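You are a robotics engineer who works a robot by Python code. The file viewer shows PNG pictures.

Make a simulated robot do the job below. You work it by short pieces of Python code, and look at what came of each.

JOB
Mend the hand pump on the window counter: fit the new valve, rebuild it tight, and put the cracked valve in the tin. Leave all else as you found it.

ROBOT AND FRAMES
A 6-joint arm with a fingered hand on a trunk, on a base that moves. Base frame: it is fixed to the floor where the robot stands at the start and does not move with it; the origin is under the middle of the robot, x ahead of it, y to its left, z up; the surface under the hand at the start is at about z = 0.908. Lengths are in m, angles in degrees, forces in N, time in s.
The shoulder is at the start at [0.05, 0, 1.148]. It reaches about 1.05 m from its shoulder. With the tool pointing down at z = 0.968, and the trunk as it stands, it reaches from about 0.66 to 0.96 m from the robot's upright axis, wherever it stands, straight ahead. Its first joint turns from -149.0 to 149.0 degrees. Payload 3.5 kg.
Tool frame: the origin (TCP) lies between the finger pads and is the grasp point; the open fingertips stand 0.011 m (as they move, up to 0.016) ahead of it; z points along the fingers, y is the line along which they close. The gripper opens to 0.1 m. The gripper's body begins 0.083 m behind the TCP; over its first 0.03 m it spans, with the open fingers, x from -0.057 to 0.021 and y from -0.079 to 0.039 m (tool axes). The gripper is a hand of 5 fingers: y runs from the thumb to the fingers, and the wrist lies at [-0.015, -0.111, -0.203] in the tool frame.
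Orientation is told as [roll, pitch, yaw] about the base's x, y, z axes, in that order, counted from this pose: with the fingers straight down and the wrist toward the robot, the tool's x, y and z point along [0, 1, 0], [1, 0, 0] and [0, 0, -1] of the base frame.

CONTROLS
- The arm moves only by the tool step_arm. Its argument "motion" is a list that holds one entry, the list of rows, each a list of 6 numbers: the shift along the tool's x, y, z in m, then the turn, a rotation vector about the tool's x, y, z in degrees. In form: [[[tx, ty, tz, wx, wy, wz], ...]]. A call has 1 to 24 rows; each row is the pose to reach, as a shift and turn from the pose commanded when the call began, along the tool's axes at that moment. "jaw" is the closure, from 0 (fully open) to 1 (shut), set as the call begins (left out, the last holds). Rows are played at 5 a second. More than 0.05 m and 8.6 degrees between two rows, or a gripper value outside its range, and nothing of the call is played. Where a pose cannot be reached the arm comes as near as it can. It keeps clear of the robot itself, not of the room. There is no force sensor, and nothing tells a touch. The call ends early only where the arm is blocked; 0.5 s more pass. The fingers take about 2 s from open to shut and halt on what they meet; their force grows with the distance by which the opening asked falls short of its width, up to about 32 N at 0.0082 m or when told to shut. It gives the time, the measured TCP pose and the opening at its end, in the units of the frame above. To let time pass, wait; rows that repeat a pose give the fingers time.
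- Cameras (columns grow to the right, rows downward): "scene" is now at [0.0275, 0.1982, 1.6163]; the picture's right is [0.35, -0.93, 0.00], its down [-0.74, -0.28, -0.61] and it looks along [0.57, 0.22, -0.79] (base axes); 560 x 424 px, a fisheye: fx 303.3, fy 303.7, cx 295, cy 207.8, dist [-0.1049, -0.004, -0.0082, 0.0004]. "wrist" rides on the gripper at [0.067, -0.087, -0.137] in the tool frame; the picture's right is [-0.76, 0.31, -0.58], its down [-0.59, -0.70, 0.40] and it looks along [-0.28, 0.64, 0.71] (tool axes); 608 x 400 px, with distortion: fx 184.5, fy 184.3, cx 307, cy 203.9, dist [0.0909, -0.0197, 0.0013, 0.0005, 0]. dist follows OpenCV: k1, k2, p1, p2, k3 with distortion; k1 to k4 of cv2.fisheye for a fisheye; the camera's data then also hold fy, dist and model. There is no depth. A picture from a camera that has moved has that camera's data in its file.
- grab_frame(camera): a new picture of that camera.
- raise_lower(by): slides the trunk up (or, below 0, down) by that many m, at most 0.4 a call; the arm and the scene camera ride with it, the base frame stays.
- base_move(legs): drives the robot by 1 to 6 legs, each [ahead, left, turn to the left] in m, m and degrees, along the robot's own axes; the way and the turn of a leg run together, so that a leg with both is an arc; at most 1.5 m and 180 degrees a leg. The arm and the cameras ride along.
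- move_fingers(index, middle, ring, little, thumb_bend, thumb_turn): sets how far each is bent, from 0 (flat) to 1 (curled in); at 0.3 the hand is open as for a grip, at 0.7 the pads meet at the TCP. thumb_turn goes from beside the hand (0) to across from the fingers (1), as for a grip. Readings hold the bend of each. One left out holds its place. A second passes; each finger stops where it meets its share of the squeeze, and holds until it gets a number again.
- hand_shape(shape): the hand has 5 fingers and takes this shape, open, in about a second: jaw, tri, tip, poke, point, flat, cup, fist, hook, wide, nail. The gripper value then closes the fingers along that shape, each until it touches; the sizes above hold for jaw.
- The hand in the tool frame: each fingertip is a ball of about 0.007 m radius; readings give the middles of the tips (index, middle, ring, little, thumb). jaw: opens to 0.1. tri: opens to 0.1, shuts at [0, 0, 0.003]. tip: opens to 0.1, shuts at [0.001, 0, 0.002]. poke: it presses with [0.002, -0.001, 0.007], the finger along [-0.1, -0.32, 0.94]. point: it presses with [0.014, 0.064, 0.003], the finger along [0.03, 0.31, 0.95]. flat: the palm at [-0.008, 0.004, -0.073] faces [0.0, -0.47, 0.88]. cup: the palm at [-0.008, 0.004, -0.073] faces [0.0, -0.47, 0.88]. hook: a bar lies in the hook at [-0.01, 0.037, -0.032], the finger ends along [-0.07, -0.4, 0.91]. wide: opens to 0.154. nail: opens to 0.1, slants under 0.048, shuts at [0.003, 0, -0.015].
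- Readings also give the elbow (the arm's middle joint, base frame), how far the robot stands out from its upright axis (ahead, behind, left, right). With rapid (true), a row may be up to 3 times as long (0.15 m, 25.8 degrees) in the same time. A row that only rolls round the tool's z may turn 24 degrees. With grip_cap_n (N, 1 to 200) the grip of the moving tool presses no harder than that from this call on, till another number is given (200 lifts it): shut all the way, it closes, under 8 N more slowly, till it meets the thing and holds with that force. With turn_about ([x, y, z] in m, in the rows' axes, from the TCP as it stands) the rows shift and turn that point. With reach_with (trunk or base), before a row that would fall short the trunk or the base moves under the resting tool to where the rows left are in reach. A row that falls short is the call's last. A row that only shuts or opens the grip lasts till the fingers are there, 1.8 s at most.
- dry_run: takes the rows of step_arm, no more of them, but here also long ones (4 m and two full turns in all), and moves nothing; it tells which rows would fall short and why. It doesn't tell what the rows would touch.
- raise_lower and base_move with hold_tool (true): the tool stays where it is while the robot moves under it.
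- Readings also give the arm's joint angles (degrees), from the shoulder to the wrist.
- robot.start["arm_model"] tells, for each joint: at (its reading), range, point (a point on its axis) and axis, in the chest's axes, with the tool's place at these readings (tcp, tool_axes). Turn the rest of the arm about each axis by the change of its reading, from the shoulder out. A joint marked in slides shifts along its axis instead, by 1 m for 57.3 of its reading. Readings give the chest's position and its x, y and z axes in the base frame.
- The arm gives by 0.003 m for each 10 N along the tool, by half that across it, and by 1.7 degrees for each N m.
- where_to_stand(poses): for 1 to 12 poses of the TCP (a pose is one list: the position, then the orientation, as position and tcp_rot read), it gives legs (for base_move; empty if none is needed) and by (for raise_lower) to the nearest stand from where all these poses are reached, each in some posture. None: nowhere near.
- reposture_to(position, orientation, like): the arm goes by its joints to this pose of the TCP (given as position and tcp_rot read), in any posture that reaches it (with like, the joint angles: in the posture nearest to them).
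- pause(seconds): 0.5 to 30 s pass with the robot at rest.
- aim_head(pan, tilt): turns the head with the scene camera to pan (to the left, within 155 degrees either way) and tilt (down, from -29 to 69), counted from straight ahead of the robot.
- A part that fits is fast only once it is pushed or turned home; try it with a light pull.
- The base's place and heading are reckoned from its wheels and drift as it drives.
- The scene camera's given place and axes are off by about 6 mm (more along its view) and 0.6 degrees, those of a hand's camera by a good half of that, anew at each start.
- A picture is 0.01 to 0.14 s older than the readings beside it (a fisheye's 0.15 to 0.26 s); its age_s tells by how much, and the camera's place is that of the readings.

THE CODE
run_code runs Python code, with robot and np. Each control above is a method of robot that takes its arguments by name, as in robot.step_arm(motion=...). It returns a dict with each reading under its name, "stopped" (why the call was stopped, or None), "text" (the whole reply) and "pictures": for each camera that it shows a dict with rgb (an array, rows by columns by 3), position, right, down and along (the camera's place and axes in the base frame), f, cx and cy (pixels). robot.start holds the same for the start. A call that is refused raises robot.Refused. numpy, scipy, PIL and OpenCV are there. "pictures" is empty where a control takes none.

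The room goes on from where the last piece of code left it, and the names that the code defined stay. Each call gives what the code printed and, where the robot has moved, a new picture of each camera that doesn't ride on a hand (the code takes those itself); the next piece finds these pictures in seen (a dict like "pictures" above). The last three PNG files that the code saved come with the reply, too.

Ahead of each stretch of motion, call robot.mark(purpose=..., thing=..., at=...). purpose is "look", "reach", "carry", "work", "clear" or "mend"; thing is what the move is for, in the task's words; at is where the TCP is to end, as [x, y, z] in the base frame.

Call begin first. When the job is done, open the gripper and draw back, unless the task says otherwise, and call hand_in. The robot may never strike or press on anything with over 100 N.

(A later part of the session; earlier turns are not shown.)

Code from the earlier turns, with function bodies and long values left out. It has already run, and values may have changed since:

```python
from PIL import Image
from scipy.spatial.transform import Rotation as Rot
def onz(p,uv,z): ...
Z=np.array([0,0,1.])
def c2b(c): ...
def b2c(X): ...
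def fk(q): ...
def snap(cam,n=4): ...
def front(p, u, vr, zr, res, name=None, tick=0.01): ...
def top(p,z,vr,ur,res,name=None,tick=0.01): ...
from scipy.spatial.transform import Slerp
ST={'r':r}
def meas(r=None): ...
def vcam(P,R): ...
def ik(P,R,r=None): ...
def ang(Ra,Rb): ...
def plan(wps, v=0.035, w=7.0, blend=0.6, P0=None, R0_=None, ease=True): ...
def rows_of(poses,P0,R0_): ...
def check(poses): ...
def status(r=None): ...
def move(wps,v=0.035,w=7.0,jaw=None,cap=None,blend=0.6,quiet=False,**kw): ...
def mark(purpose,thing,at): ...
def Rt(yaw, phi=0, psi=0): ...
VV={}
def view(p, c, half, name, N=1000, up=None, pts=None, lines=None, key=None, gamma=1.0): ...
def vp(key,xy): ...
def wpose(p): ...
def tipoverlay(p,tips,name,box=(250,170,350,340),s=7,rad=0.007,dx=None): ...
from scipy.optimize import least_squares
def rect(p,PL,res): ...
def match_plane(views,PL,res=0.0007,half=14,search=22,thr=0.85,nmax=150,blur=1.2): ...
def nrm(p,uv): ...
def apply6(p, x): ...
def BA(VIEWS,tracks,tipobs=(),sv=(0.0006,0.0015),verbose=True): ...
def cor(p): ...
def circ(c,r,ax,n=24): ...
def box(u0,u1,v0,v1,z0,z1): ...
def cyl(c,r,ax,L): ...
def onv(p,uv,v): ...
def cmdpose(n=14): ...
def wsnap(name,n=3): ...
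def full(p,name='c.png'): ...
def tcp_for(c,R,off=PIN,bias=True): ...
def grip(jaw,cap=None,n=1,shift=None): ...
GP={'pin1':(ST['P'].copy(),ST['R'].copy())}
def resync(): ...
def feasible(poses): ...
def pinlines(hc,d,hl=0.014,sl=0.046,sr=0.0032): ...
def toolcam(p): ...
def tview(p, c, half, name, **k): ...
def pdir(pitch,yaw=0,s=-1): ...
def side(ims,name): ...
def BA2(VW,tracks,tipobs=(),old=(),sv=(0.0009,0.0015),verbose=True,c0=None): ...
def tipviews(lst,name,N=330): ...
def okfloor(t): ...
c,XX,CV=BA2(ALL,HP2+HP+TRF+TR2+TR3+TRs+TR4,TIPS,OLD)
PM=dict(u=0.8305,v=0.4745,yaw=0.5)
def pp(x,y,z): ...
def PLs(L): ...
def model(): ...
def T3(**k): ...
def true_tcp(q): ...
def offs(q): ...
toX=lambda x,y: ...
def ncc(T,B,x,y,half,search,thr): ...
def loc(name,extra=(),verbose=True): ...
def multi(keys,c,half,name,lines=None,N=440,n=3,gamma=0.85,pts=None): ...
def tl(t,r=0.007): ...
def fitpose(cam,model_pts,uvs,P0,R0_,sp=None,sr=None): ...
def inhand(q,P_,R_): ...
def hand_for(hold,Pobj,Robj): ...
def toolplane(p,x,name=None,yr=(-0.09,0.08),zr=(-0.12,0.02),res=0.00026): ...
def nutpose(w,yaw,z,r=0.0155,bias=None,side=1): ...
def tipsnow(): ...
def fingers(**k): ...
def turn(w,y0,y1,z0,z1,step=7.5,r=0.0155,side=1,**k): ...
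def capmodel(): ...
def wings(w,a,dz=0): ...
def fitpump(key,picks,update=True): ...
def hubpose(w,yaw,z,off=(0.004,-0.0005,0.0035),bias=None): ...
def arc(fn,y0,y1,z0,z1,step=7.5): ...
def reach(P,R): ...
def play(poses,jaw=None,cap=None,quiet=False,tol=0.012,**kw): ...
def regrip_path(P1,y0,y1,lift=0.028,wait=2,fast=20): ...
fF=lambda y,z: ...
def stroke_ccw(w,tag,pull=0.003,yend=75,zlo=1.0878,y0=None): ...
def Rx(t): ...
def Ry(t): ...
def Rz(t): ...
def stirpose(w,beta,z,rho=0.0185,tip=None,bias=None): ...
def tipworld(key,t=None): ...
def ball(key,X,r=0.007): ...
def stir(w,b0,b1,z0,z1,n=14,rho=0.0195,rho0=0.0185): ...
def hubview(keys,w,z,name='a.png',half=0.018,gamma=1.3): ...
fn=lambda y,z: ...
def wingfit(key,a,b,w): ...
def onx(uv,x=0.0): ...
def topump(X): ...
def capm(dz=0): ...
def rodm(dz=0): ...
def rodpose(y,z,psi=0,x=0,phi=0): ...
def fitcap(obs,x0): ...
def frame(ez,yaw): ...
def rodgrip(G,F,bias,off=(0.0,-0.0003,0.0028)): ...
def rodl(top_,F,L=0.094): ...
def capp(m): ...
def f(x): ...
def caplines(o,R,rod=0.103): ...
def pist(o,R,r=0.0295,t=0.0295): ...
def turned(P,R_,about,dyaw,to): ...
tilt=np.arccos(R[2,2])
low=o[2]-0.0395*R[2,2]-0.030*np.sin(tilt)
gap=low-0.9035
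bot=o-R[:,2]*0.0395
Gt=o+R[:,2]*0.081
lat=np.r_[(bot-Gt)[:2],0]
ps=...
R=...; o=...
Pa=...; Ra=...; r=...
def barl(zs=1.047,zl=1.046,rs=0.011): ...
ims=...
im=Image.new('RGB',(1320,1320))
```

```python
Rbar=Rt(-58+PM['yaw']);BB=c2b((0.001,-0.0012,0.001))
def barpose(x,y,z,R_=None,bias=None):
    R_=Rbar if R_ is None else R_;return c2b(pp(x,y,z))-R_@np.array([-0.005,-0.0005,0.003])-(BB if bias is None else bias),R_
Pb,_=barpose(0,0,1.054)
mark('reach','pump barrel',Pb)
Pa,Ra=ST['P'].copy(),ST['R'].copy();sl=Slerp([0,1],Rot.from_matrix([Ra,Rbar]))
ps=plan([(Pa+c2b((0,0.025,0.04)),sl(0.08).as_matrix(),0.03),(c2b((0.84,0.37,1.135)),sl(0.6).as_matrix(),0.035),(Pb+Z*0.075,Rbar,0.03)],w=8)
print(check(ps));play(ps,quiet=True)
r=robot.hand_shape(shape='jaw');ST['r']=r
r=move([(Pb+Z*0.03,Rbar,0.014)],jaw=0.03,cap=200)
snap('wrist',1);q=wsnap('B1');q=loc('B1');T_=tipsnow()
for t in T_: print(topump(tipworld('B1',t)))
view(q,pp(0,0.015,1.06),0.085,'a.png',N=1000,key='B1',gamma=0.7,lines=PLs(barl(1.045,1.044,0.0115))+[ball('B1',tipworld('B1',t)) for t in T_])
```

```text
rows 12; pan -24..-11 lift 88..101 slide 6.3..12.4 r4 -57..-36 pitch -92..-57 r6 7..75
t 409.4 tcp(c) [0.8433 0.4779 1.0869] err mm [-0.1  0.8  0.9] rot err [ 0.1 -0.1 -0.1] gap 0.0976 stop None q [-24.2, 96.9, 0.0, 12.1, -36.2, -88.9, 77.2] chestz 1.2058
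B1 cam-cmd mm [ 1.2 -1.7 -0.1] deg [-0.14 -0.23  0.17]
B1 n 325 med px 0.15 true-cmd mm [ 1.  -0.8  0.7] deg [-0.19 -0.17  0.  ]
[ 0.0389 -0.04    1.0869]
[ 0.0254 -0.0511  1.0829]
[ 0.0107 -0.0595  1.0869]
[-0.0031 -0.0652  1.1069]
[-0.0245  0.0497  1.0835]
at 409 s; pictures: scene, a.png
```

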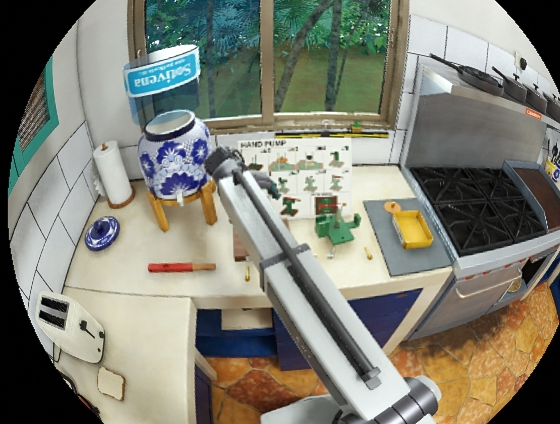

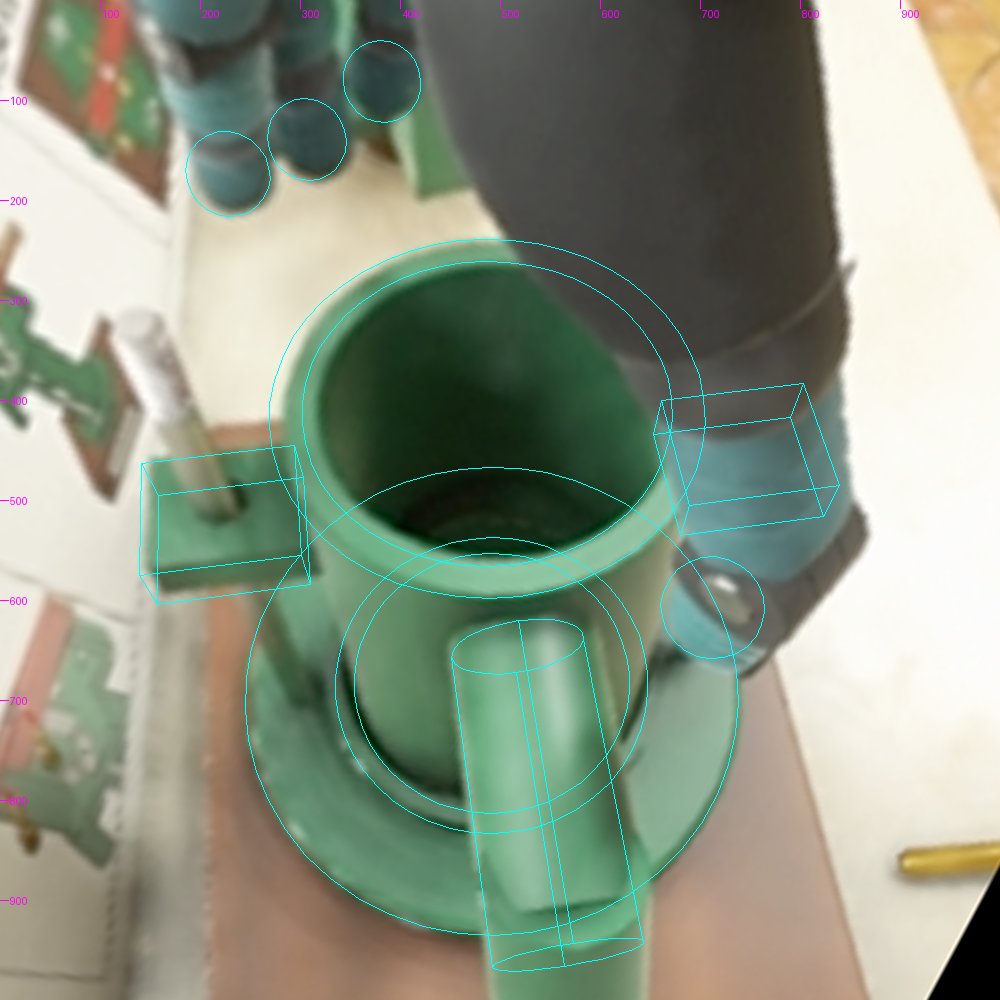

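```python
Pb=ST['P']-Z*0.0305+c2b((-0.0014,0,0))
move([(Pb,Rbar)],v=0.01,quiet=True)
r=play([(Pb,Rbar)]*2,jaw=0.56,cap=200);print(r['fingertips'],r['bend'])
wsnap('B2');loc('B2');GP['bar_on']=(Pb.copy(),Rbar.copy())
mark('carry','pump barrel, up off the studs',Pb+Z*0.075)
r=play([(Pb+Z*d,Rbar) for d in (0.002,0.005,0.009,0.013,0.015)]);print(r['fingertips'],r['bend'])
snap('wrist',2);wsnap('B3');loc('B3')
def barl2(dz=0,dx=-0.0015):
    L=[circ((dx,0,1.068+dz),r_,(0,0,1),48) for r_ in (0.031,0.0365)]+[circ((dx,0,0.9405+dz),0.0365,(0,0,1),48)]+[[(dx+x,0.036,1.045+dz),(dx+x,0.086,1.045+dz)] for x in (-0.0115,0.0115)]
    for s_ in (1,-1): L+=box(dx+s_*0.036,dx+s_*0.065,-0.012,0.012,1.032+dz,1.044+dz)[1:2]
    return PLs(L)
ims=[view(CV[k],pp(0,0.015,1.03+d),0.085,None,N=660,key=k,gamma=0.7,lines=barl2(d)) for k,d in (('B2',0),('B3',0.013))];side(ims,'a.png')
```

```text
t 412.5 tcp(c) [0.8438 0.4779 1.0557] err mm [1.8 0.9 0.2] rot err [0.4 0.1 0.1] gap 0.0605 stop None q [-24.1, 94.5, 0.0, 11.9, -35.8, -86.9, 78.4] chestz 1.2058
[[0.0072, 0.0384, 0.0043], [-0.0111, 0.0412, 0.0045], [-0.0271, 0.0357, 0.0002], [-0.0429, 0.0341, -0.0127], [-0.0004, -0.0404, 0.0034]] [0.45, 0.43, 0.48, 0.5, 0.46, 0.99]
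B2 cam-cmd mm [0.6 0.7 1.2] deg [0.41 0.1  0.16]
B2 n 313 med px 0.14 true-cmd mm [ 1.2 -0.4  1.6] deg [0.28 0.17 0.15]
t 415.7 tcp(c) [0.8441 0.4766 1.0705] err mm [ 2.1 -0.5  0. ] rot err [ 0.   0.1 -0.1] gap 0.0583 stop None q [-24.2, 95.7, 0.0, 11.9, -36.1, -88.1, 77.8] chestz 1.2055
[[0.0074, 0.0378, 0.0038], [-0.0103, 0.0412, 0.0037], [-0.0268, 0.0351, 0.0009], [-0.0429, 0.0341, -0.0127], [-0.0004, -0.0404, 0.0034]] [0.45, 0.43, 0.48, 0.5, 0.47, 0.99]
B3 cam-cmd mm [ 1.3 -0.7 -0.7] deg [0.03 0.09 0.08]
B3 n 324 med px 0.15 true-cmd mm [ 1.4 -0.7  0.4] deg [-0.15  0.09  0.06]
at 416 s; pictures: scene, a.png
```

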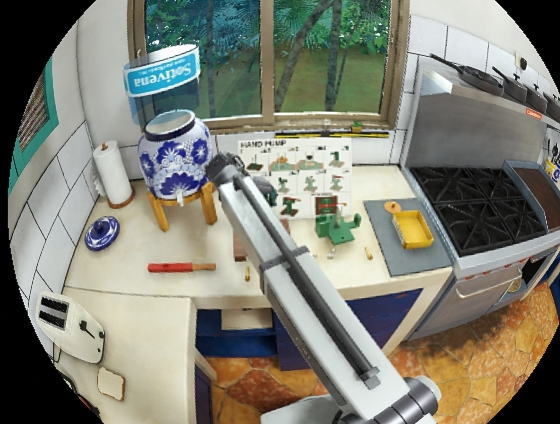

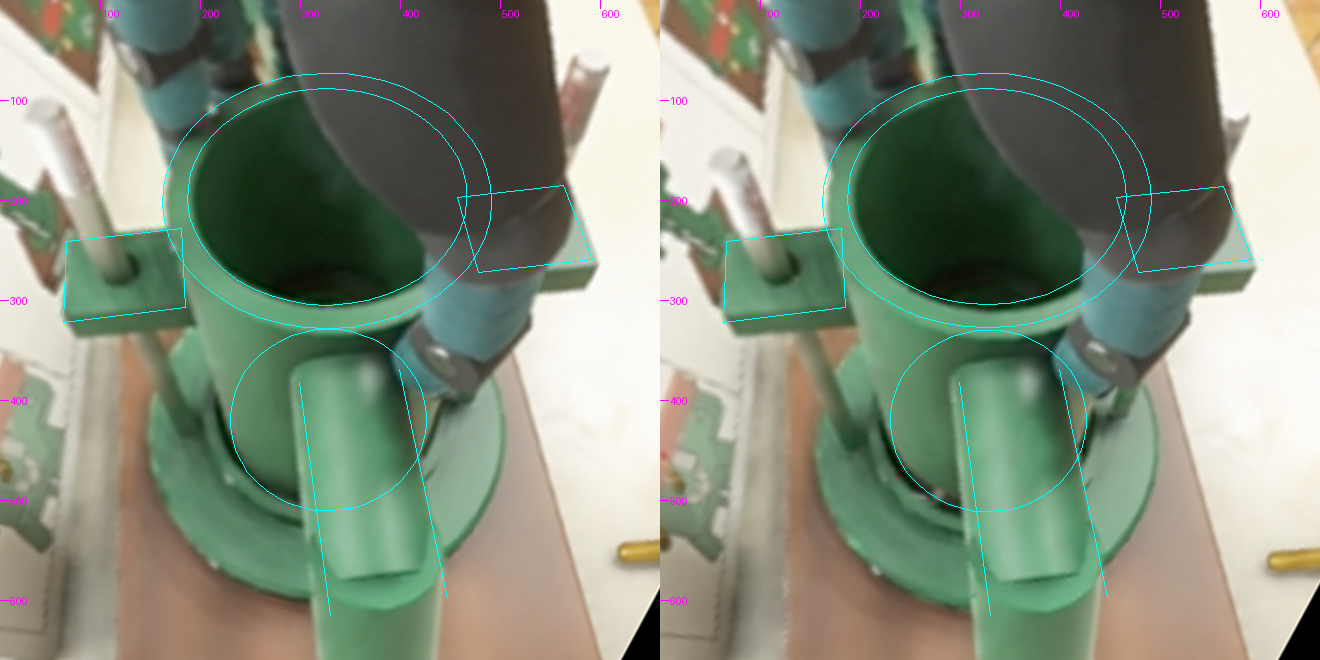

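```python
r=move([(Pb+Z*0.078,Rbar,0.012)]);print(r['fingertips'])
snap('wrist',2);wsnap('B4');loc('B4')
CV['sb4']=cor(snap('scene',6))
a=view(CV['B4'],pp(0,0.015,1.09),0.095,None,N=800,key='B4',gamma=0.7,lines=barl2(0.077))
b=view(CV['sb4'],pp(0,0.015,1.04),0.14,None,N=560,key='sb4',lines=barl2(0.077));side([a,b],'a.png')
```

```text
t 417.4 tcp(c) [0.843  0.4776 1.1337] err mm [0.9 0.5 0.2] rot err [ 0.   0.1 -0.1] gap 0.0583 stop None q [-24.2, 101.0, 0.0, 12.5, -36.1, -92.3, 74.7] chestz 1.2055
[[0.0074, 0.0378, 0.0038], [-0.0103, 0.0412, 0.0037], [-0.0282, 0.0353, 0.0008], [-0.0429, 0.0341, -0.0127], [-0.0004, -0.0404, 0.0034]]
B4 cam-cmd mm [ 2.  -0.6  0.2] deg [-0.05  0.22  0.12]
B4 n 368 med px 0.14 true-cmd mm [ 1.3 -0.9  1.4] deg [-0.12  0.15  0.03]
at 417 s; pictures: scene, a.png
```

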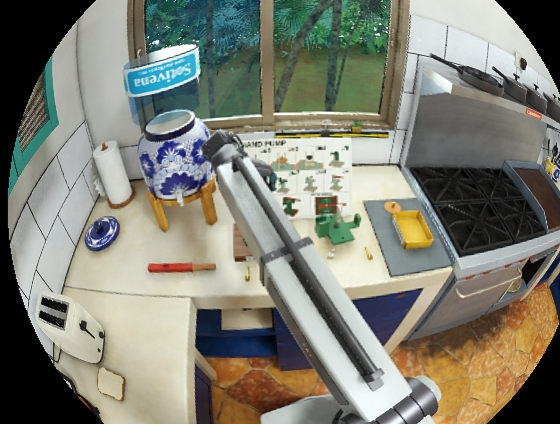

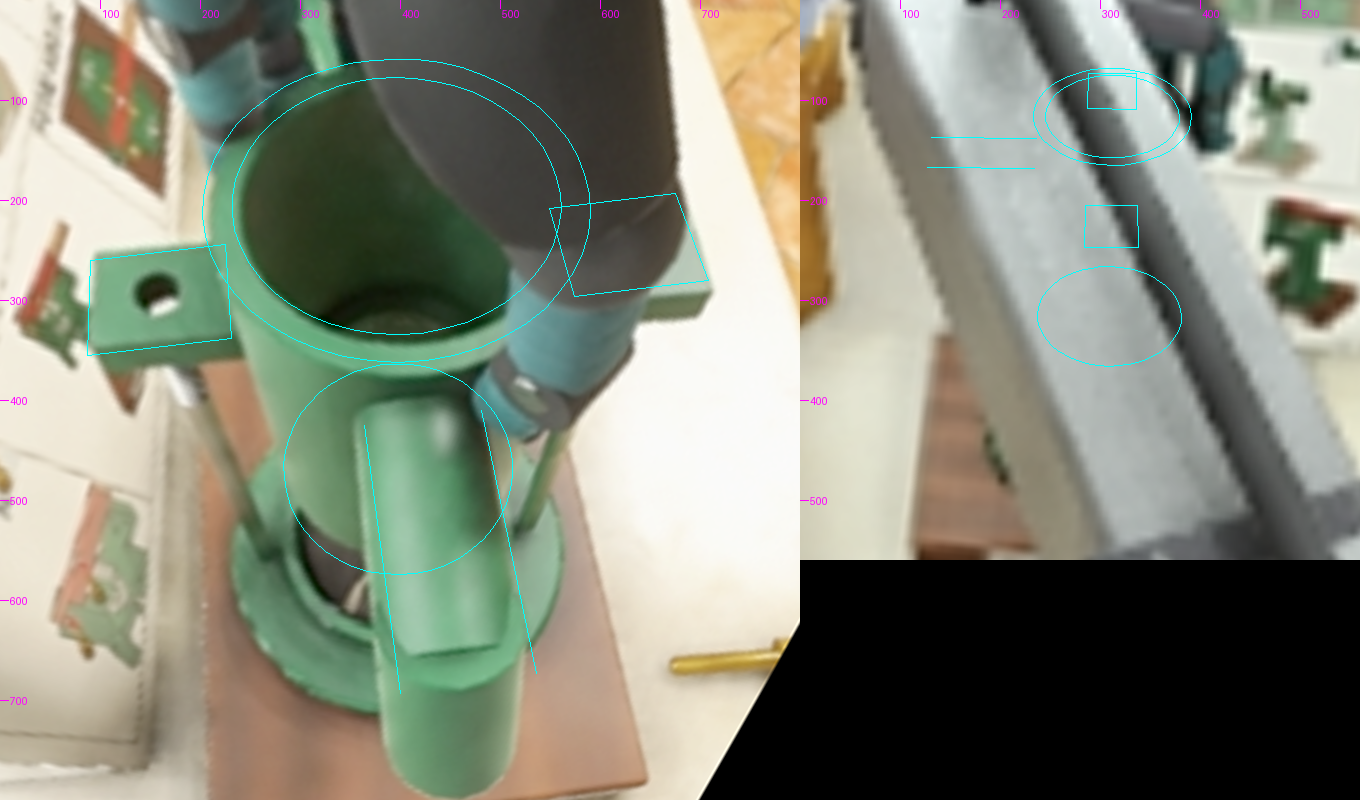

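```python
Pa,Ra=ST['P'].copy(),ST['R'].copy();ob_=pp(-0.0015,0,1.132)
BARXY=np.array([0.55,0.81])
w=[turned(Pa,Ra,ob_,dy,np.array(t))+(v_,) for dy,t,v_ in [(0,(0.835,0.535,1.134),0.018),(8,(0.76,0.585,1.134),0.028),(26,(0.62,0.74,1.12),0.036),(34,(*BARXY,1.07),0.028),(34,(*BARXY,1.024),0.012)]]
mark('carry','pump barrel, to the counter',w[-1][0]-Z*0.008)
ps=plan(w,blend=0.9);print(check(ps));r=play(ps);print(r['fingertips'])
snap('wrist',2);q=wsnap('B5');CV['B5']=q
CV['sb5']=cor(snap('scene',8))
P4,R4=true_tcp(CV['B4']);P_,R_=true_tcp(q)
def xf(L,Pa_,Ra_,Pb_,Rb_): return [[b2c(Pb_+Rb_@Ra_.T@(c2b(x)-Pa_)) for x in l] for l in L]
Lb=xf(barl2(0.077),P4,R4,P_,R_)
a=view(q,np.r_[BARXY,0.98],0.1,None,N=700,key='B5',gamma=0.7,lines=Lb)
b=view(CV['sb5'],np.r_[BARXY,0.98],0.13,None,N=640,key='sb5',lines=Lb);side([a,b],'a.png')
view(CV['sb5'],pp(0,0,0.96),0.09,'b.png',N=700,key='sb5p')
```

```text
rows 23; pan -62..-24 lift 92..101 slide 8.6..13.4 r4 -37..-36 pitch -95..-87 r6 75..83
t 423.0 tcp(c) [0.5518 0.8169 1.0253] err mm [ 1.   1.9 -0.2] rot err [ 0.3 -0.   0. ] gap 0.0575 stop None q [-61.9, 92.3, 0.0, 8.6, -36.4, -87.1, 83.0] chestz 1.2052
[[0.0054, 0.0382, 0.0042], [-0.0113, 0.0412, 0.0048], [-0.0265, 0.0361, 0.0011], [-0.0429, 0.0341, -0.0127], [-0.0003, -0.0404, 0.0036]]
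B5 cam-cmd mm [3.2 0.1 1.1] deg [0.29 0.04 0.22]
at 423 s; pictures: scene, a.png, b.png
```

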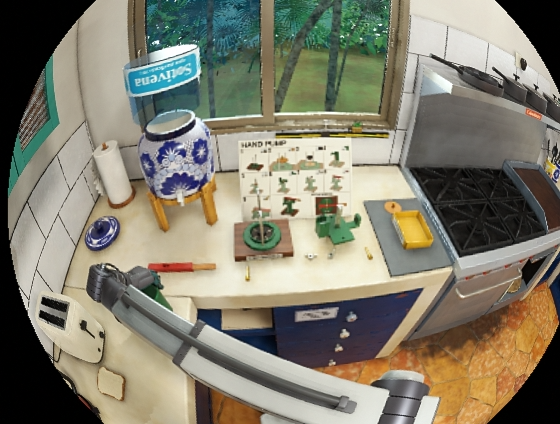

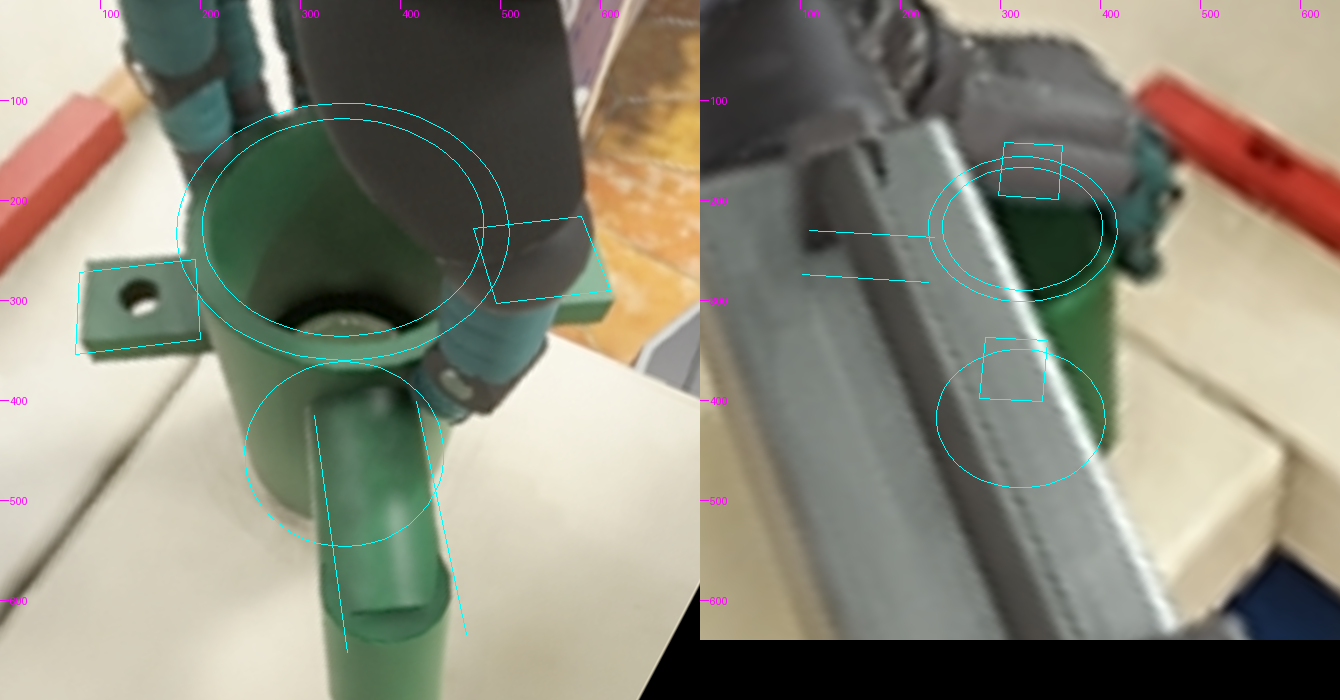

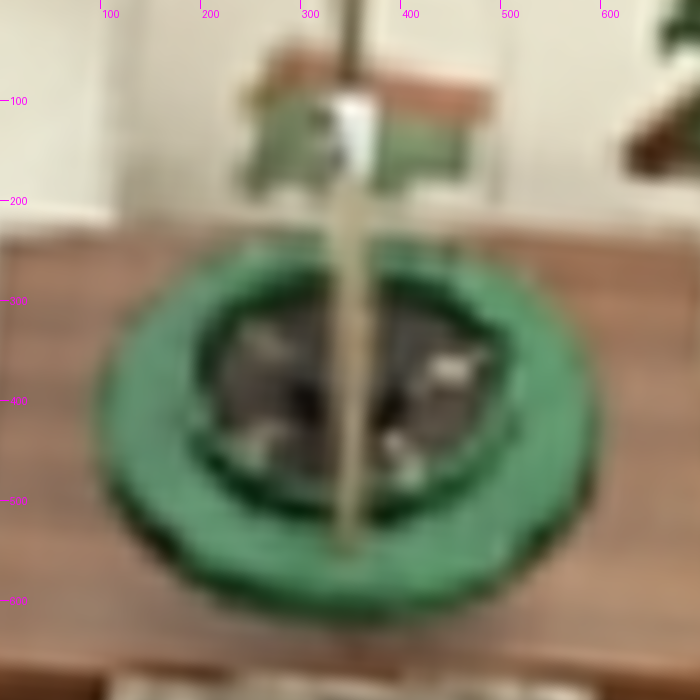

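```python
Pa,Ra=ST['P'].copy(),ST['R'].copy()
r=play([(Pa-Z*d,Ra) for d in (0.003,0.007,0.010,0.012)]);print(r['fingertips'])
snap('wrist',2);q=wsnap('B6');CV['B6']=q
ims=[tview(CV[k],np.array([-0.005,-0.02,0.07]),0.09,None,N=660,key=k+'t',gamma=0.75) for k in ('B5','B6')];side(ims,'a.png')
```

```text
t 424.1 tcp(c) [0.5521 0.8145 1.0143] err mm [ 1.3 -0.5  0.8] rot err [ 0.3 -0.   0.1] gap 0.0575 stop None q [-61.9, 91.2, 0.0, 8.6, -36.5, -86.2, 83.6] chestz 1.2053
[[0.0054, 0.0382, 0.0042], [-0.0113, 0.0412, 0.0048], [-0.0265, 0.0361, 0.0011], [-0.0429, 0.0341, -0.0127], [-0.0007, -0.0402, 0.0038]]
B6 cam-cmd mm [2.1 0.9 1.9] deg [ 0.34 -0.12  0.19]
at 424 s; pictures: scene, a.png
```

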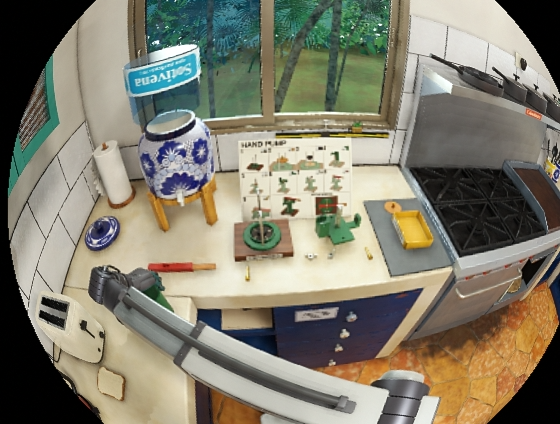

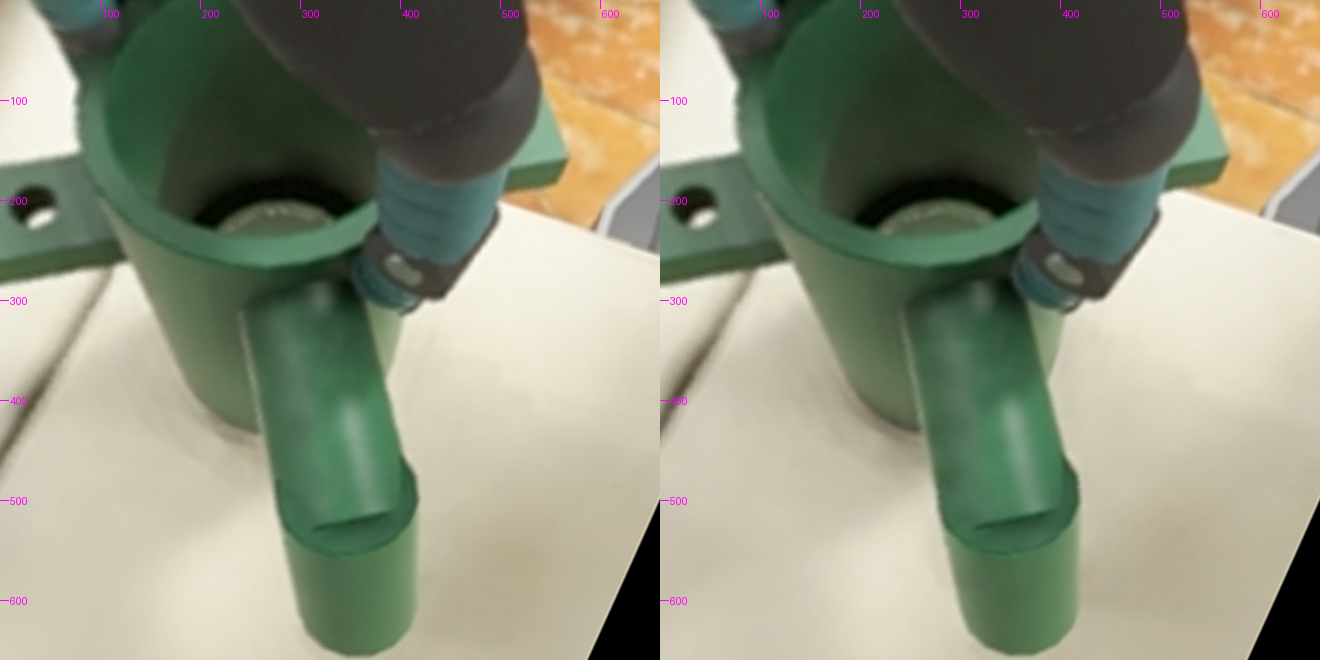

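```python
Pa,Ra=ST['P']-Z*0.001,ST['R'].copy();GP['bar_down']=(Pa.copy(),Ra.copy())
play([(Pa,Ra)],quiet=True)
mark('clear','pump barrel',Pa+Z*0.05)
play([(Pa,Ra)]*3,jaw=0.03,quiet=True)
q=wsnap('B7');CV['B7']=q
RW=Rt(PM['yaw'])@Ry(-42)
Pw=c2b(pp(0,0,0.965))
mark('reach','valve weight',Pw)
sl=Slerp([0,1],Rot.from_matrix([Ra,RW]))
ps=plan([(Pa+Z*0.04,Ra,0.018),(c2b((0.62,0.74,1.085)),sl(0.25).as_matrix(),0.035),(c2b((0.76,0.60,1.07)),sl(0.8).as_matrix(),0.038)])
print(check(ps));play(ps,quiet=True)
r=robot.hand_shape(shape='tri');ST['r']=r
ps=plan([(c2b((0.825,0.56,1.045)),RW,0.018),(Pw-RW[:,2]*0.06,RW,0.015)]);r=play(ps,jaw=0.56,cap=200)
snap('wrist',1);q=wsnap('V1');q=loc('V1')
view(q,pp(0,0,0.97),0.075,'a.png',N=1000,key='V1',gamma=0.65)
CV['sv1']=cor(snap('scene',8));view(CV['sv1'],np.r_[BARXY,0.98],0.13,'b.png',N=600,key='sv1')
```

```text
B7 cam-cmd mm [3.1 0.1 0.9] deg [ 0.19 -0.06  0.17]
rows 12; pan -62..-40 lift 92..97 slide 8.6..10.2 r4 -48..-37 pitch -90..-82 r6 32..83
t 433.0 tcp(c) [0.8403 0.5133 1.0091] err mm [ 2.  -0.3 -0.5] rot err [0.4 0.  0. ] gap 0.0433 stop None q [-31.2, 87.1, 0.0, 11.4, -52.1, -71.8, 23.8] chestz 1.206
V1 cam-cmd mm [ 3.4  1.2 -1. ] deg [0.3  0.11 0.29]
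V1 n 107 med px 0.16 true-cmd mm [ 3.  -1.1  0. ] deg [0.26 0.09 0.12]
at 433 s; pictures: scene, a.png, b.png
```

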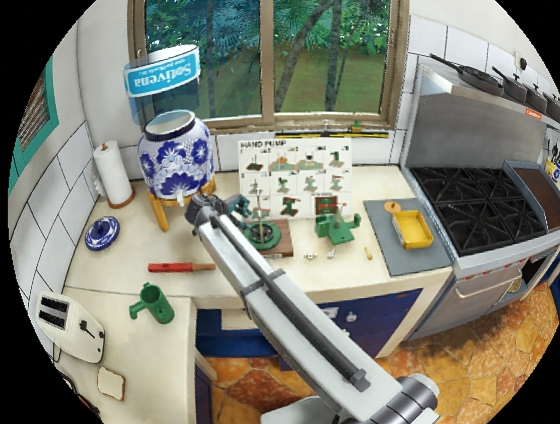

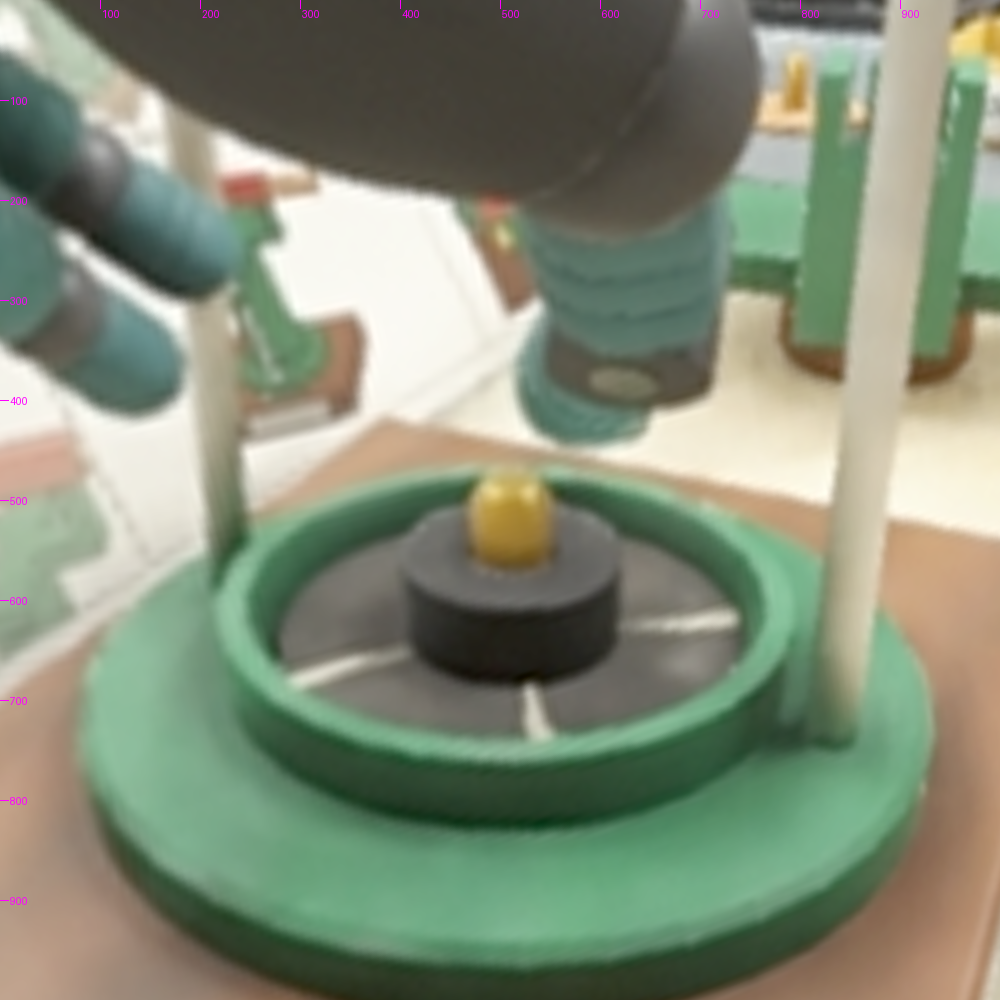

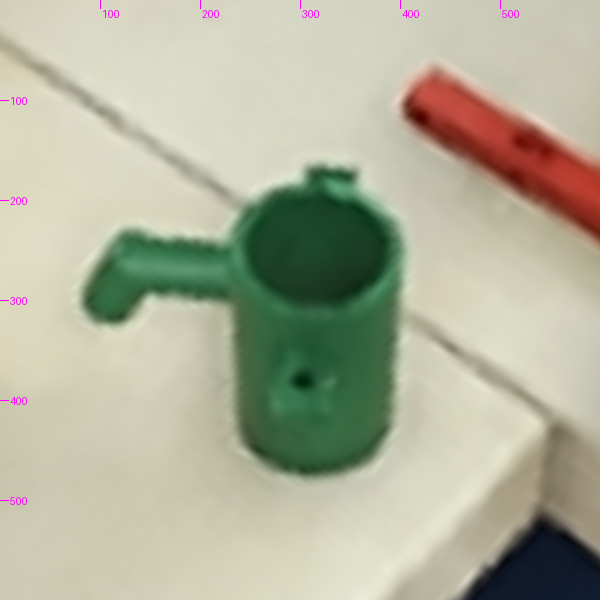

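```python
def circfit(key,pts,c=None,z=None,r=None,z0=0.95):
    p=VV[key][0];uv=np.array([vp(key,xy)[1] for xy in pts])
    def un(x):
        x=list(x);cc=np.array(c) if c is not None else np.array([x.pop(0),x.pop(0)]);zz=z if z is not None else x.pop(0);rr=r if r is not None else x.pop(0);return cc,zz,rr
    def f(x):
        cc,zz,rr=un(x);X=np.array([b2c(a) for a in onz(p,uv,zz)]);return np.linalg.norm(X[:,:2]-cc,axis=1)-rr
    X=np.array([b2c(a) for a in onz(p,uv,z if z is not None else z0)]);x0=([] if c is not None else list(X[:,:2].mean(0)))+([] if z is not None else [z0])+([] if r is not None else [np.linalg.norm(X[:,:2]-X[:,:2].mean(0),axis=1).mean()])
    s=least_squares(f,x0,x_scale=0.001);cc,zz,rr=un(s.x);print('c',cc,'pump',topump(np.r_[cc,zz])[:2],'z %.4f r %.4f'%(zz,rr),'res',np.round(s.fun*1000,1));return cc,zz,rr
ax_,_,_=circfit('V1',[(82,700),(100,655),(200,567),(150,820),(300,910),(500,945),(700,905),(850,820),(930,700),(900,620)],z=0.9405)
circfit('V1',[(217,610),(250,535),(350,488),(500,466),(680,495),(770,555),(795,615),(750,700),(650,745),(500,762),(350,738),(250,680)],c=ax_)
circfit('V1',[(250,610),(300,540),(400,497),(600,490),(720,540),(765,610),(700,690),(520,738),(350,712),(280,665)],c=ax_)
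circfit('V1',[(278,640),(300,595),(400,545),(680,555),(745,615)],c=ax_,r=0.038)
circfit('V1',[(402,560),(430,520),(590,517),(621,560),(590,597),(510,612),(430,597)],c=ax_)
circfit('V1',[(408,640),(440,672),(510,686),(580,672),(618,635)],c=ax_)
circfit('V1',[(470,548),(490,566),(510,570),(535,565),(554,548)],c=ax_)
for z in (0.970,0.972,0.974,0.976): print(z,topump(b2c(onz(*vp('V1',(511,482)),z))))
```

```text
c [0.8406 0.4693] pump [ 0.0004 -0.0042] z 0.9405 r 0.0647 res [ 2.1  1.1 -3.1 -0.2  0.4  0.8 -1.5 -2.3  1.2  1.6]
c [0.8406 0.4693] pump [ 0.0004 -0.0042] z 0.9524 r 0.0452 res [ 0.3  1.9  0.3 -0.5 -0.4 -0.9 -0.7  0.3  0.1 -0.2 -0.  -0. ]
c [0.8406 0.4693] pump [ 0.0004 -0.0042] z 0.9518 r 0.0393 res [ 1.1 -0.3 -1.   0.3  0.2  0.6 -0.9 -0.5  0.3  0.1]
c [0.8406 0.4693] pump [ 0.0004 -0.0042] z 0.9436 r 0.0380 res [-1.1 -0.7 -2.   2.4  1.4]
c [0.8406 0.4693] pump [ 0.0004 -0.0042] z 0.9586 r 0.0175 res [-0.8 -0.4  0.7 -0.1  0.3 -0.   0.2]
c [0.8406 0.4693] pump [ 0.0004 -0.0042] z 0.9454 r 0.0170 res [-0.6 -0.   0.1  0.1  0.5]
c [0.8406 0.4693] pump [ 0.0004 -0.0042] z 0.9481 r 0.0177 res [ 4.3 -2.7 -4.4 -2.   4.7]
0.97 [ 0.001  -0.0063  0.97  ]
0.972 [-0.0006 -0.0026  0.972 ]
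0.974 [-0.0023  0.0012  0.974 ]
0.976 [-0.004   0.0049  0.976 ]
at 433 s; pictures: none, as the robot has not moved
```

```python
for z in (0.9385,0.9405,0.9425): print(z,topump(b2c(onz(*vp('V1',(836,733)),z))))
ax_=pp(0,0,0)[:2]
circfit('V1',[(82,720),(100,655),(150,830),(300,915),(500,945),(700,910),(850,820),(930,700),(900,620)],c=ax_)
circfit('V1',[(217,610),(250,535),(350,488),(500,466),(680,495),(770,555),(795,615),(750,700),(650,745),(500,762),(350,738),(250,680)],c=ax_)
circfit('V1',[(250,610),(300,540),(400,497),(600,490),(720,540),(765,610),(700,690),(520,738),(350,712),(280,665)],c=ax_)
circfit('V1',[(245,720),(350,795),(500,825),(650,805),(760,745)],c=ax_,r=0.0445)
circfit('V1',[(402,560),(430,520),(590,517),(621,560),(590,597),(510,612),(430,597)],c=ax_)
circfit('V1',[(408,640),(440,672),(510,686),(580,672),(618,635)],c=ax_,r=0.0171)
L=[circ((0,0,0.9405),0.066,(0,0,1),48),circ((0,0,0.954),0.0445,(0,0,1),48),circ((0,0,0.954),0.039,(0,0,1),48),circ((0,0,0.9465),0.038,(0,0,1),48),circ((0,0,0.9605),0.017,(0,0,1)),circ((0,0,0.947),0.017,(0,0,1)),circ((0,0,0.9605),0.0065,(0,0,1)),circ((0,0,0.9725),0.0065,(0,0,1))]+[circ((s_*0.0517,0,0.9405),0.004,(0,0,1)) for s_ in (1,-1)]
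view(CV['V1'],pp(0,0,0.97),0.075,'a.png',N=1000,key='V1',gamma=0.65,lines=PLs(L))
```

```text
0.9385 [-0.0523 -0.0072  0.9385]
0.9405 [-0.0528 -0.0043  0.9405]
0.9425 [-0.0532 -0.0015  0.9425]
c [0.84   0.4735] pump [0. 0.] z 0.9441 r 0.0644 res [-0.2 -1.8 -0.5  0.6  1.  -0.1 -1.6  1.4  1.2]
c [0.84   0.4735] pump [0. 0.] z 0.9547 r 0.0443 res [-1.1  0.5 -0.6 -0.5  0.6  0.5  0.7  1.3  0.6 -0.2 -0.7 -1.2]
c [0.84   0.4735] pump [0. 0.] z 0.9542 r 0.0384 res [-0.2 -1.5 -1.6  0.9  1.5  2.1  0.2 -0.2 -0.4 -0.9]
c [0.84   0.4735] pump [0. 0.] z 0.9451 r 0.0445 res [-1.9 -1.   0.3  0.8  1.3]
c [0.84   0.4735] pump [0. 0.] z 0.9608 r 0.0172 res [-2.2 -1.4  1.7  1.3  1.2  0.  -0.7]
c [0.84   0.4735] pump [0. 0.] z 0.9483 r 0.0171 res [-2.1 -0.8  0.3  1.   1.5]
at 433 s; pictures: a.png
```

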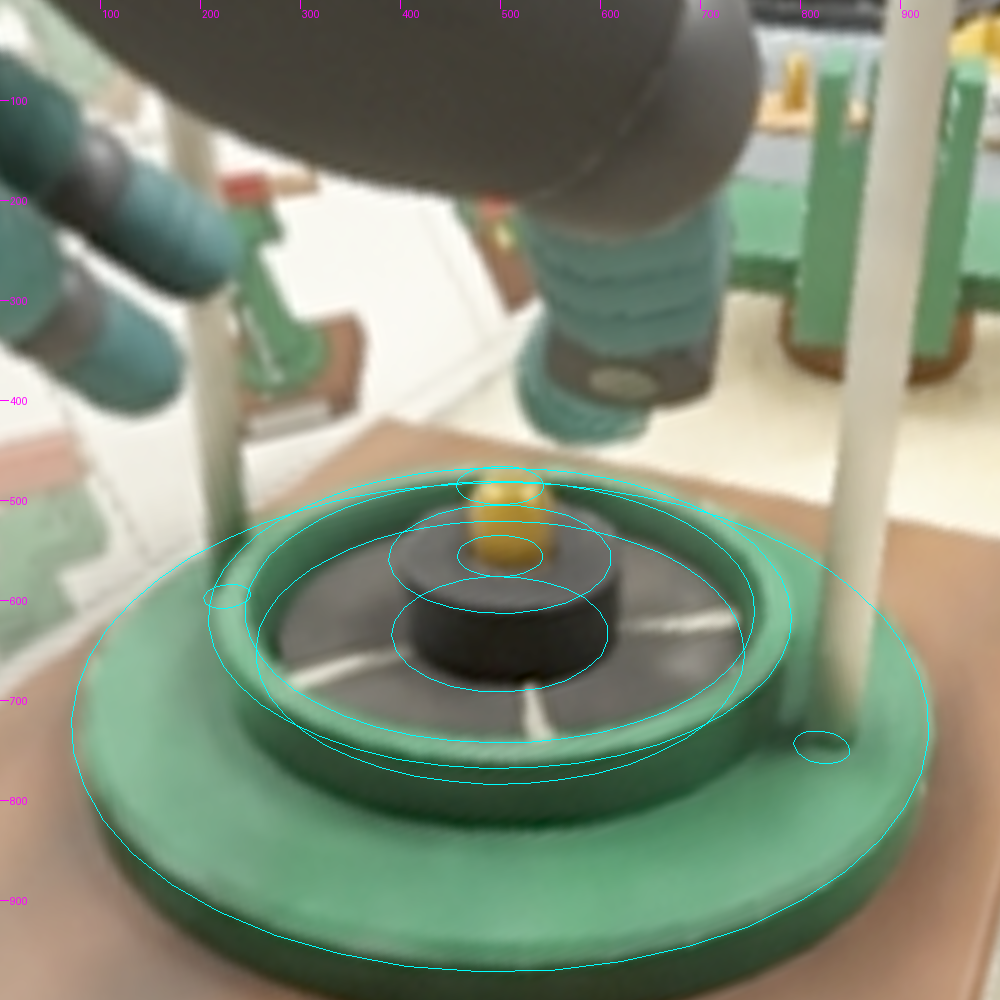

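```python
r=robot.hand_shape(shape='nail');ST['r']=r
WC=pp(-0.0014,-0.0008,0.9558);BW=c2b((0.0025,-0.001,0.0))
Pw=c2b(WC)-RW@np.array([0.003,0,-0.002])-BW
Pa=ST['P'].copy()
r=play([(Pa,RW)]*3+plan([(Pw+Z*0.028+c2b((0,0.008,0)),RW,0.008)]),jaw=0.54,cap=200)
snap('wrist',1);q=wsnap('V2');q=loc('V2');T_=tipsnow();print(T_)
def vmodel(c,dz=0): return [circ((c[0],c[1],z+dz),r_,(0,0,1),36) for z,r_ in ((0.9605,0.017),(0.948,0.017),(0.9605,0.0065),(0.972,0.0065))]
collar=PLs([circ((0,0,0.9545),0.0445,(0,0,1),48),circ((0,0,0.9545),0.039,(0,0,1),48)])
view(q,pp(0,0,0.965),0.06,'a.png',N=1000,key='V2',gamma=0.65,lines=vmodel(WC)+collar+[ball('V2',tipworld('V2',t)) for t in T_[[0,4]]])
print([topump(tipworld('V2',t)) for t in T_[[0,4]]])
```

```text
t 437.5 tcp(c) [0.837  0.4787 0.9845] err mm [0.6 0.7 0.2] rot err [0.4 0.  0. ] gap 0.0456 stop None q [-28.7, 84.9, 0.0, 10.4, -52.3, -68.5, 24.0] chestz 1.206
V2 cam-cmd mm [3.  1.1 0.4] deg [0.38 0.19 0.15]
V2 n 161 med px 0.14 true-cmd mm [ 2.4 -0.1  1.2] deg [0.35 0.13 0.06]
[[ 0.0011  0.0301 -0.014 ]
 [-0.0086 -0.0106 -0.0322]
 [-0.0224 -0.0164 -0.0413]
 [-0.0326 -0.0142 -0.0482]
 [ 0.0011 -0.0297 -0.0127]]
[array([0.029 , 0.0147, 0.9952]), array([-0.0308,  0.0137,  0.9944])]
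at 438 s; pictures: scene, a.png
```

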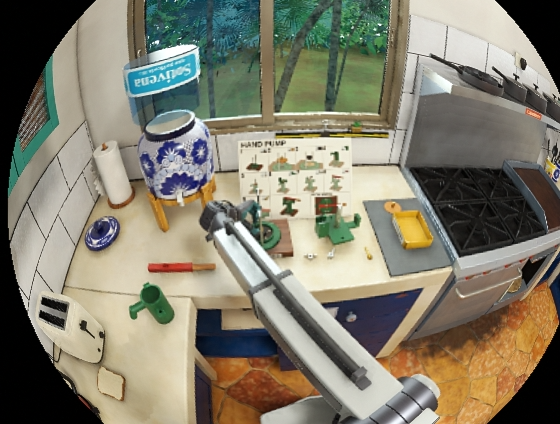

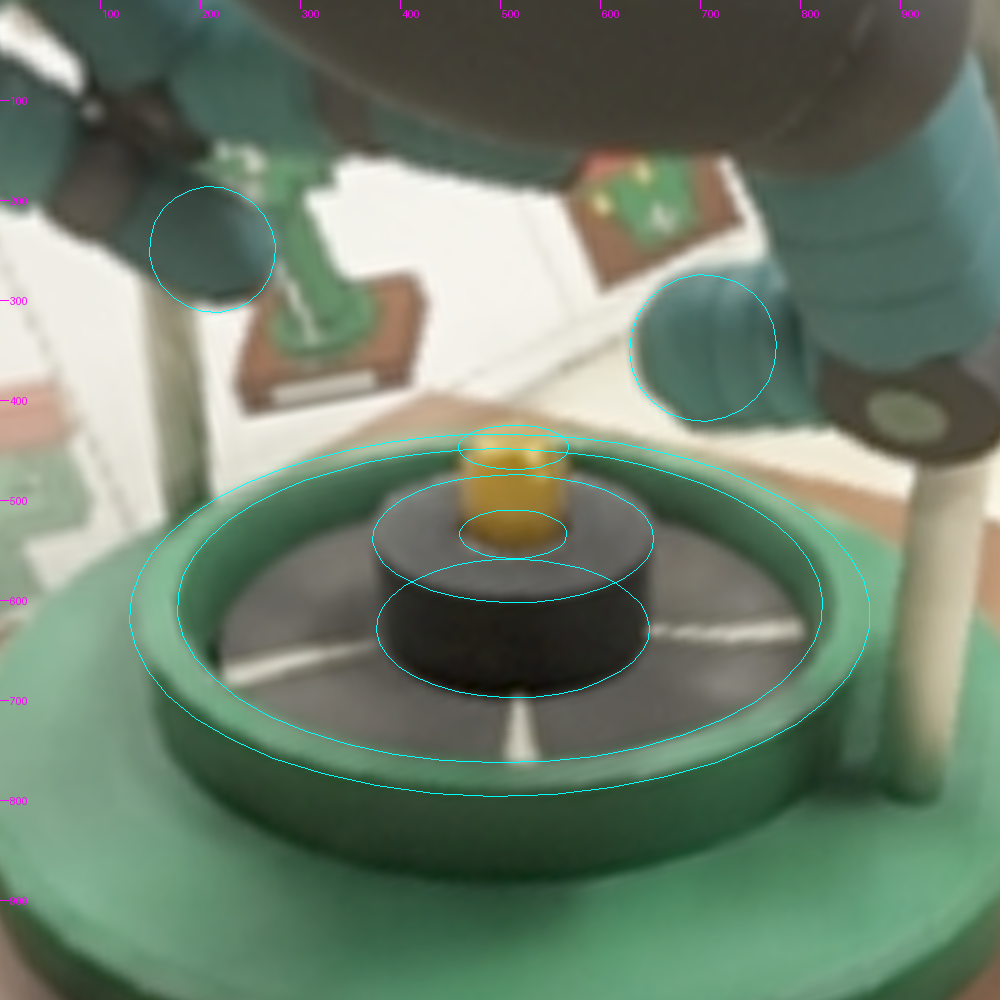

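```python
Pa=ST['P'].copy()
move([(Pa+c2b((0,0.026,0.008)),RW,0.012)],quiet=True)
r=robot.hand_shape(shape='tip');ST['r']=r
Pw=c2b(WC)-RW@np.array([0.001,0,0.0035])-c2b((0.0023,-0.0003,0.0008))
Pa=ST['P'].copy()
r=play([(Pa,RW)]*3+plan([(Pw+Z*0.02+c2b((0,0.008,0)),RW,0.008)]),jaw=0.55,cap=200)
snap('wrist',1);q=wsnap('V3');q=loc('V3');T_=tipsnow();print(T_)
view(q,pp(0,0,0.965),0.06,'a.png',N=1000,key='V3',gamma=0.65,lines=vmodel(WC)+collar+[ball('V3',tipworld('V3',t)) for t in T_[[0,4]]])
print([topump(tipworld('V3',t)) for t in T_[[0,4]]])
```

```text
t 443.4 tcp(c) [0.8373 0.4828 0.9783] err mm [1.  0.3 0. ] rot err [0.4 0.  0. ] gap 0.0511 stop None q [-29.0, 84.3, 0.0, 10.6, -52.5, -68.4, 24.7] chestz 1.206
V3 cam-cmd mm [2.8 1.2 0.4] deg [0.42 0.2  0.21]
V3 n 148 med px 0.16 true-cmd mm [ 1.8 -0.1  0.8] deg [0.38 0.18 0.07]
[[ 0.0008  0.0304  0.0037]
 [-0.0086 -0.0113 -0.0323]
 [-0.0227 -0.0161 -0.0411]
 [-0.0331 -0.0159 -0.0492]
 [ 0.0002 -0.0291  0.0029]]
[array([0.0288, 0.0072, 0.9757]), array([-0.0307,  0.0072,  0.9768])]
at 445 s; pictures: scene, a.png
```

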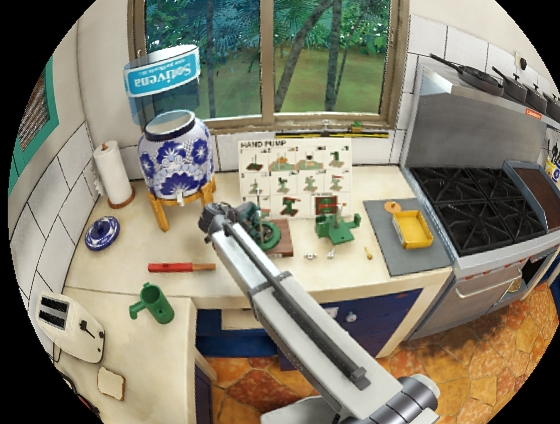

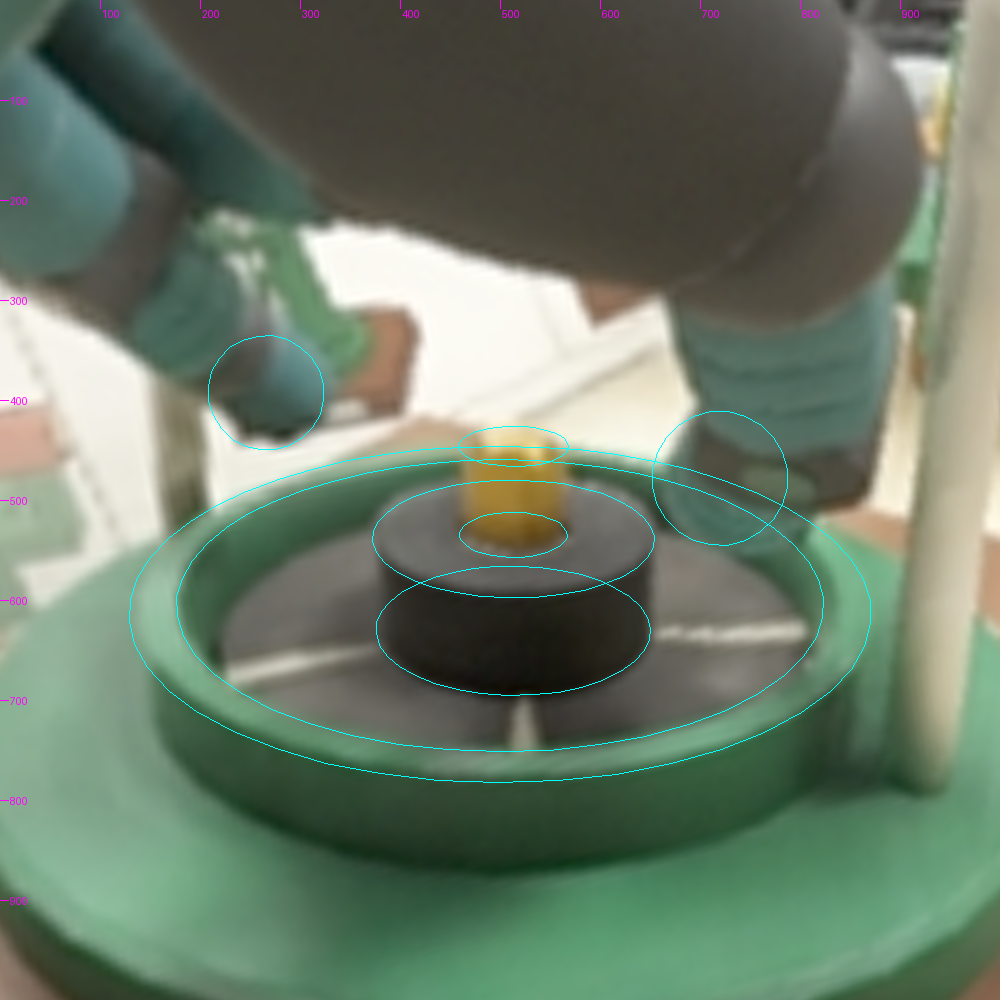

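```python
Pw=ST['P']+c2b((-0.0003,-0.008,-0.0203))
move([(Pw+Z*0.008,RW,0.008),(Pw,RW,0.006)],jaw=0.59,quiet=True)
r=grip(0.71,200)
snap('wrist',1);wsnap('V4');loc('V4');GP['wt_on']=(Pw.copy(),RW.copy())
mark('carry','valve weight, off the stem',Pw+Z*0.035)
r=play([(Pw+Z*d,RW) for d in (0.002,0.006,0.012,0.019,0.026,0.031,0.033)]);print(r['fingertips'])
snap('wrist',1);wsnap('V5');loc('V5')
ims=[view(CV[k],pp(0,0,0.96+d/2),0.05,None,N=660,key=k,gamma=0.65,lines=vmodel(WC,d)[:2]) for k,d in (('V4',0),('V5',0.033))];side(ims,'a.png')
```

```text
t 449.9 tcp(c) [0.8365 0.4763 0.9573] err mm [ 0.5  1.8 -0.7] rot err [0.4 0.  0. ] gap 0.0271 stop None q [-28.5, 82.5, 0.0, 10.5, -53.0, -67.0, 25.9] chestz 1.206
tips [[0.0002, 0.0216, 0.0044], [-0.0091, -0.0101, -0.0327], [-0.0247, -0.0155, -0.0416], [-0.0339, -0.0162, -0.048], [-0.0011, -0.0232, 0.0027]] bend [0.55, 0.91, 0.93, 0.96, 0.58, 1.0]
V4 cam-cmd mm [ 1.2  1.9 -0.7] deg [0.33 0.19 0.14]
V4 n 137 med px 0.15 true-cmd mm [1.5 0.7 0.2] deg [0.35 0.19 0.03]
t 451.8 tcp(c) [0.8358 0.4746 0.9904] err mm [-0.2  0.1 -0.6] rot err [-0.1  0.1  0. ] gap 0.0332 stop None q [-28.6, 85.3, 0.0, 10.3, -52.5, -68.8, 23.3] chestz 1.206
[[0.0014, 0.0222, 0.0039], [-0.0079, -0.016, -0.0446], [-0.0232, -0.0187, -0.0507], [-0.0307, -0.018, -0.0607], [0.0005, -0.0218, 0.0027]]
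V5 cam-cmd mm [ 2.   0.3 -0. ] deg [-0.12  0.15  0.22]
V5 n 146 med px 0.14 true-cmd mm [ 1.6 -0.6  0.5] deg [-0.14  0.16  0.11]
at 452 s; pictures: scene, a.png
```

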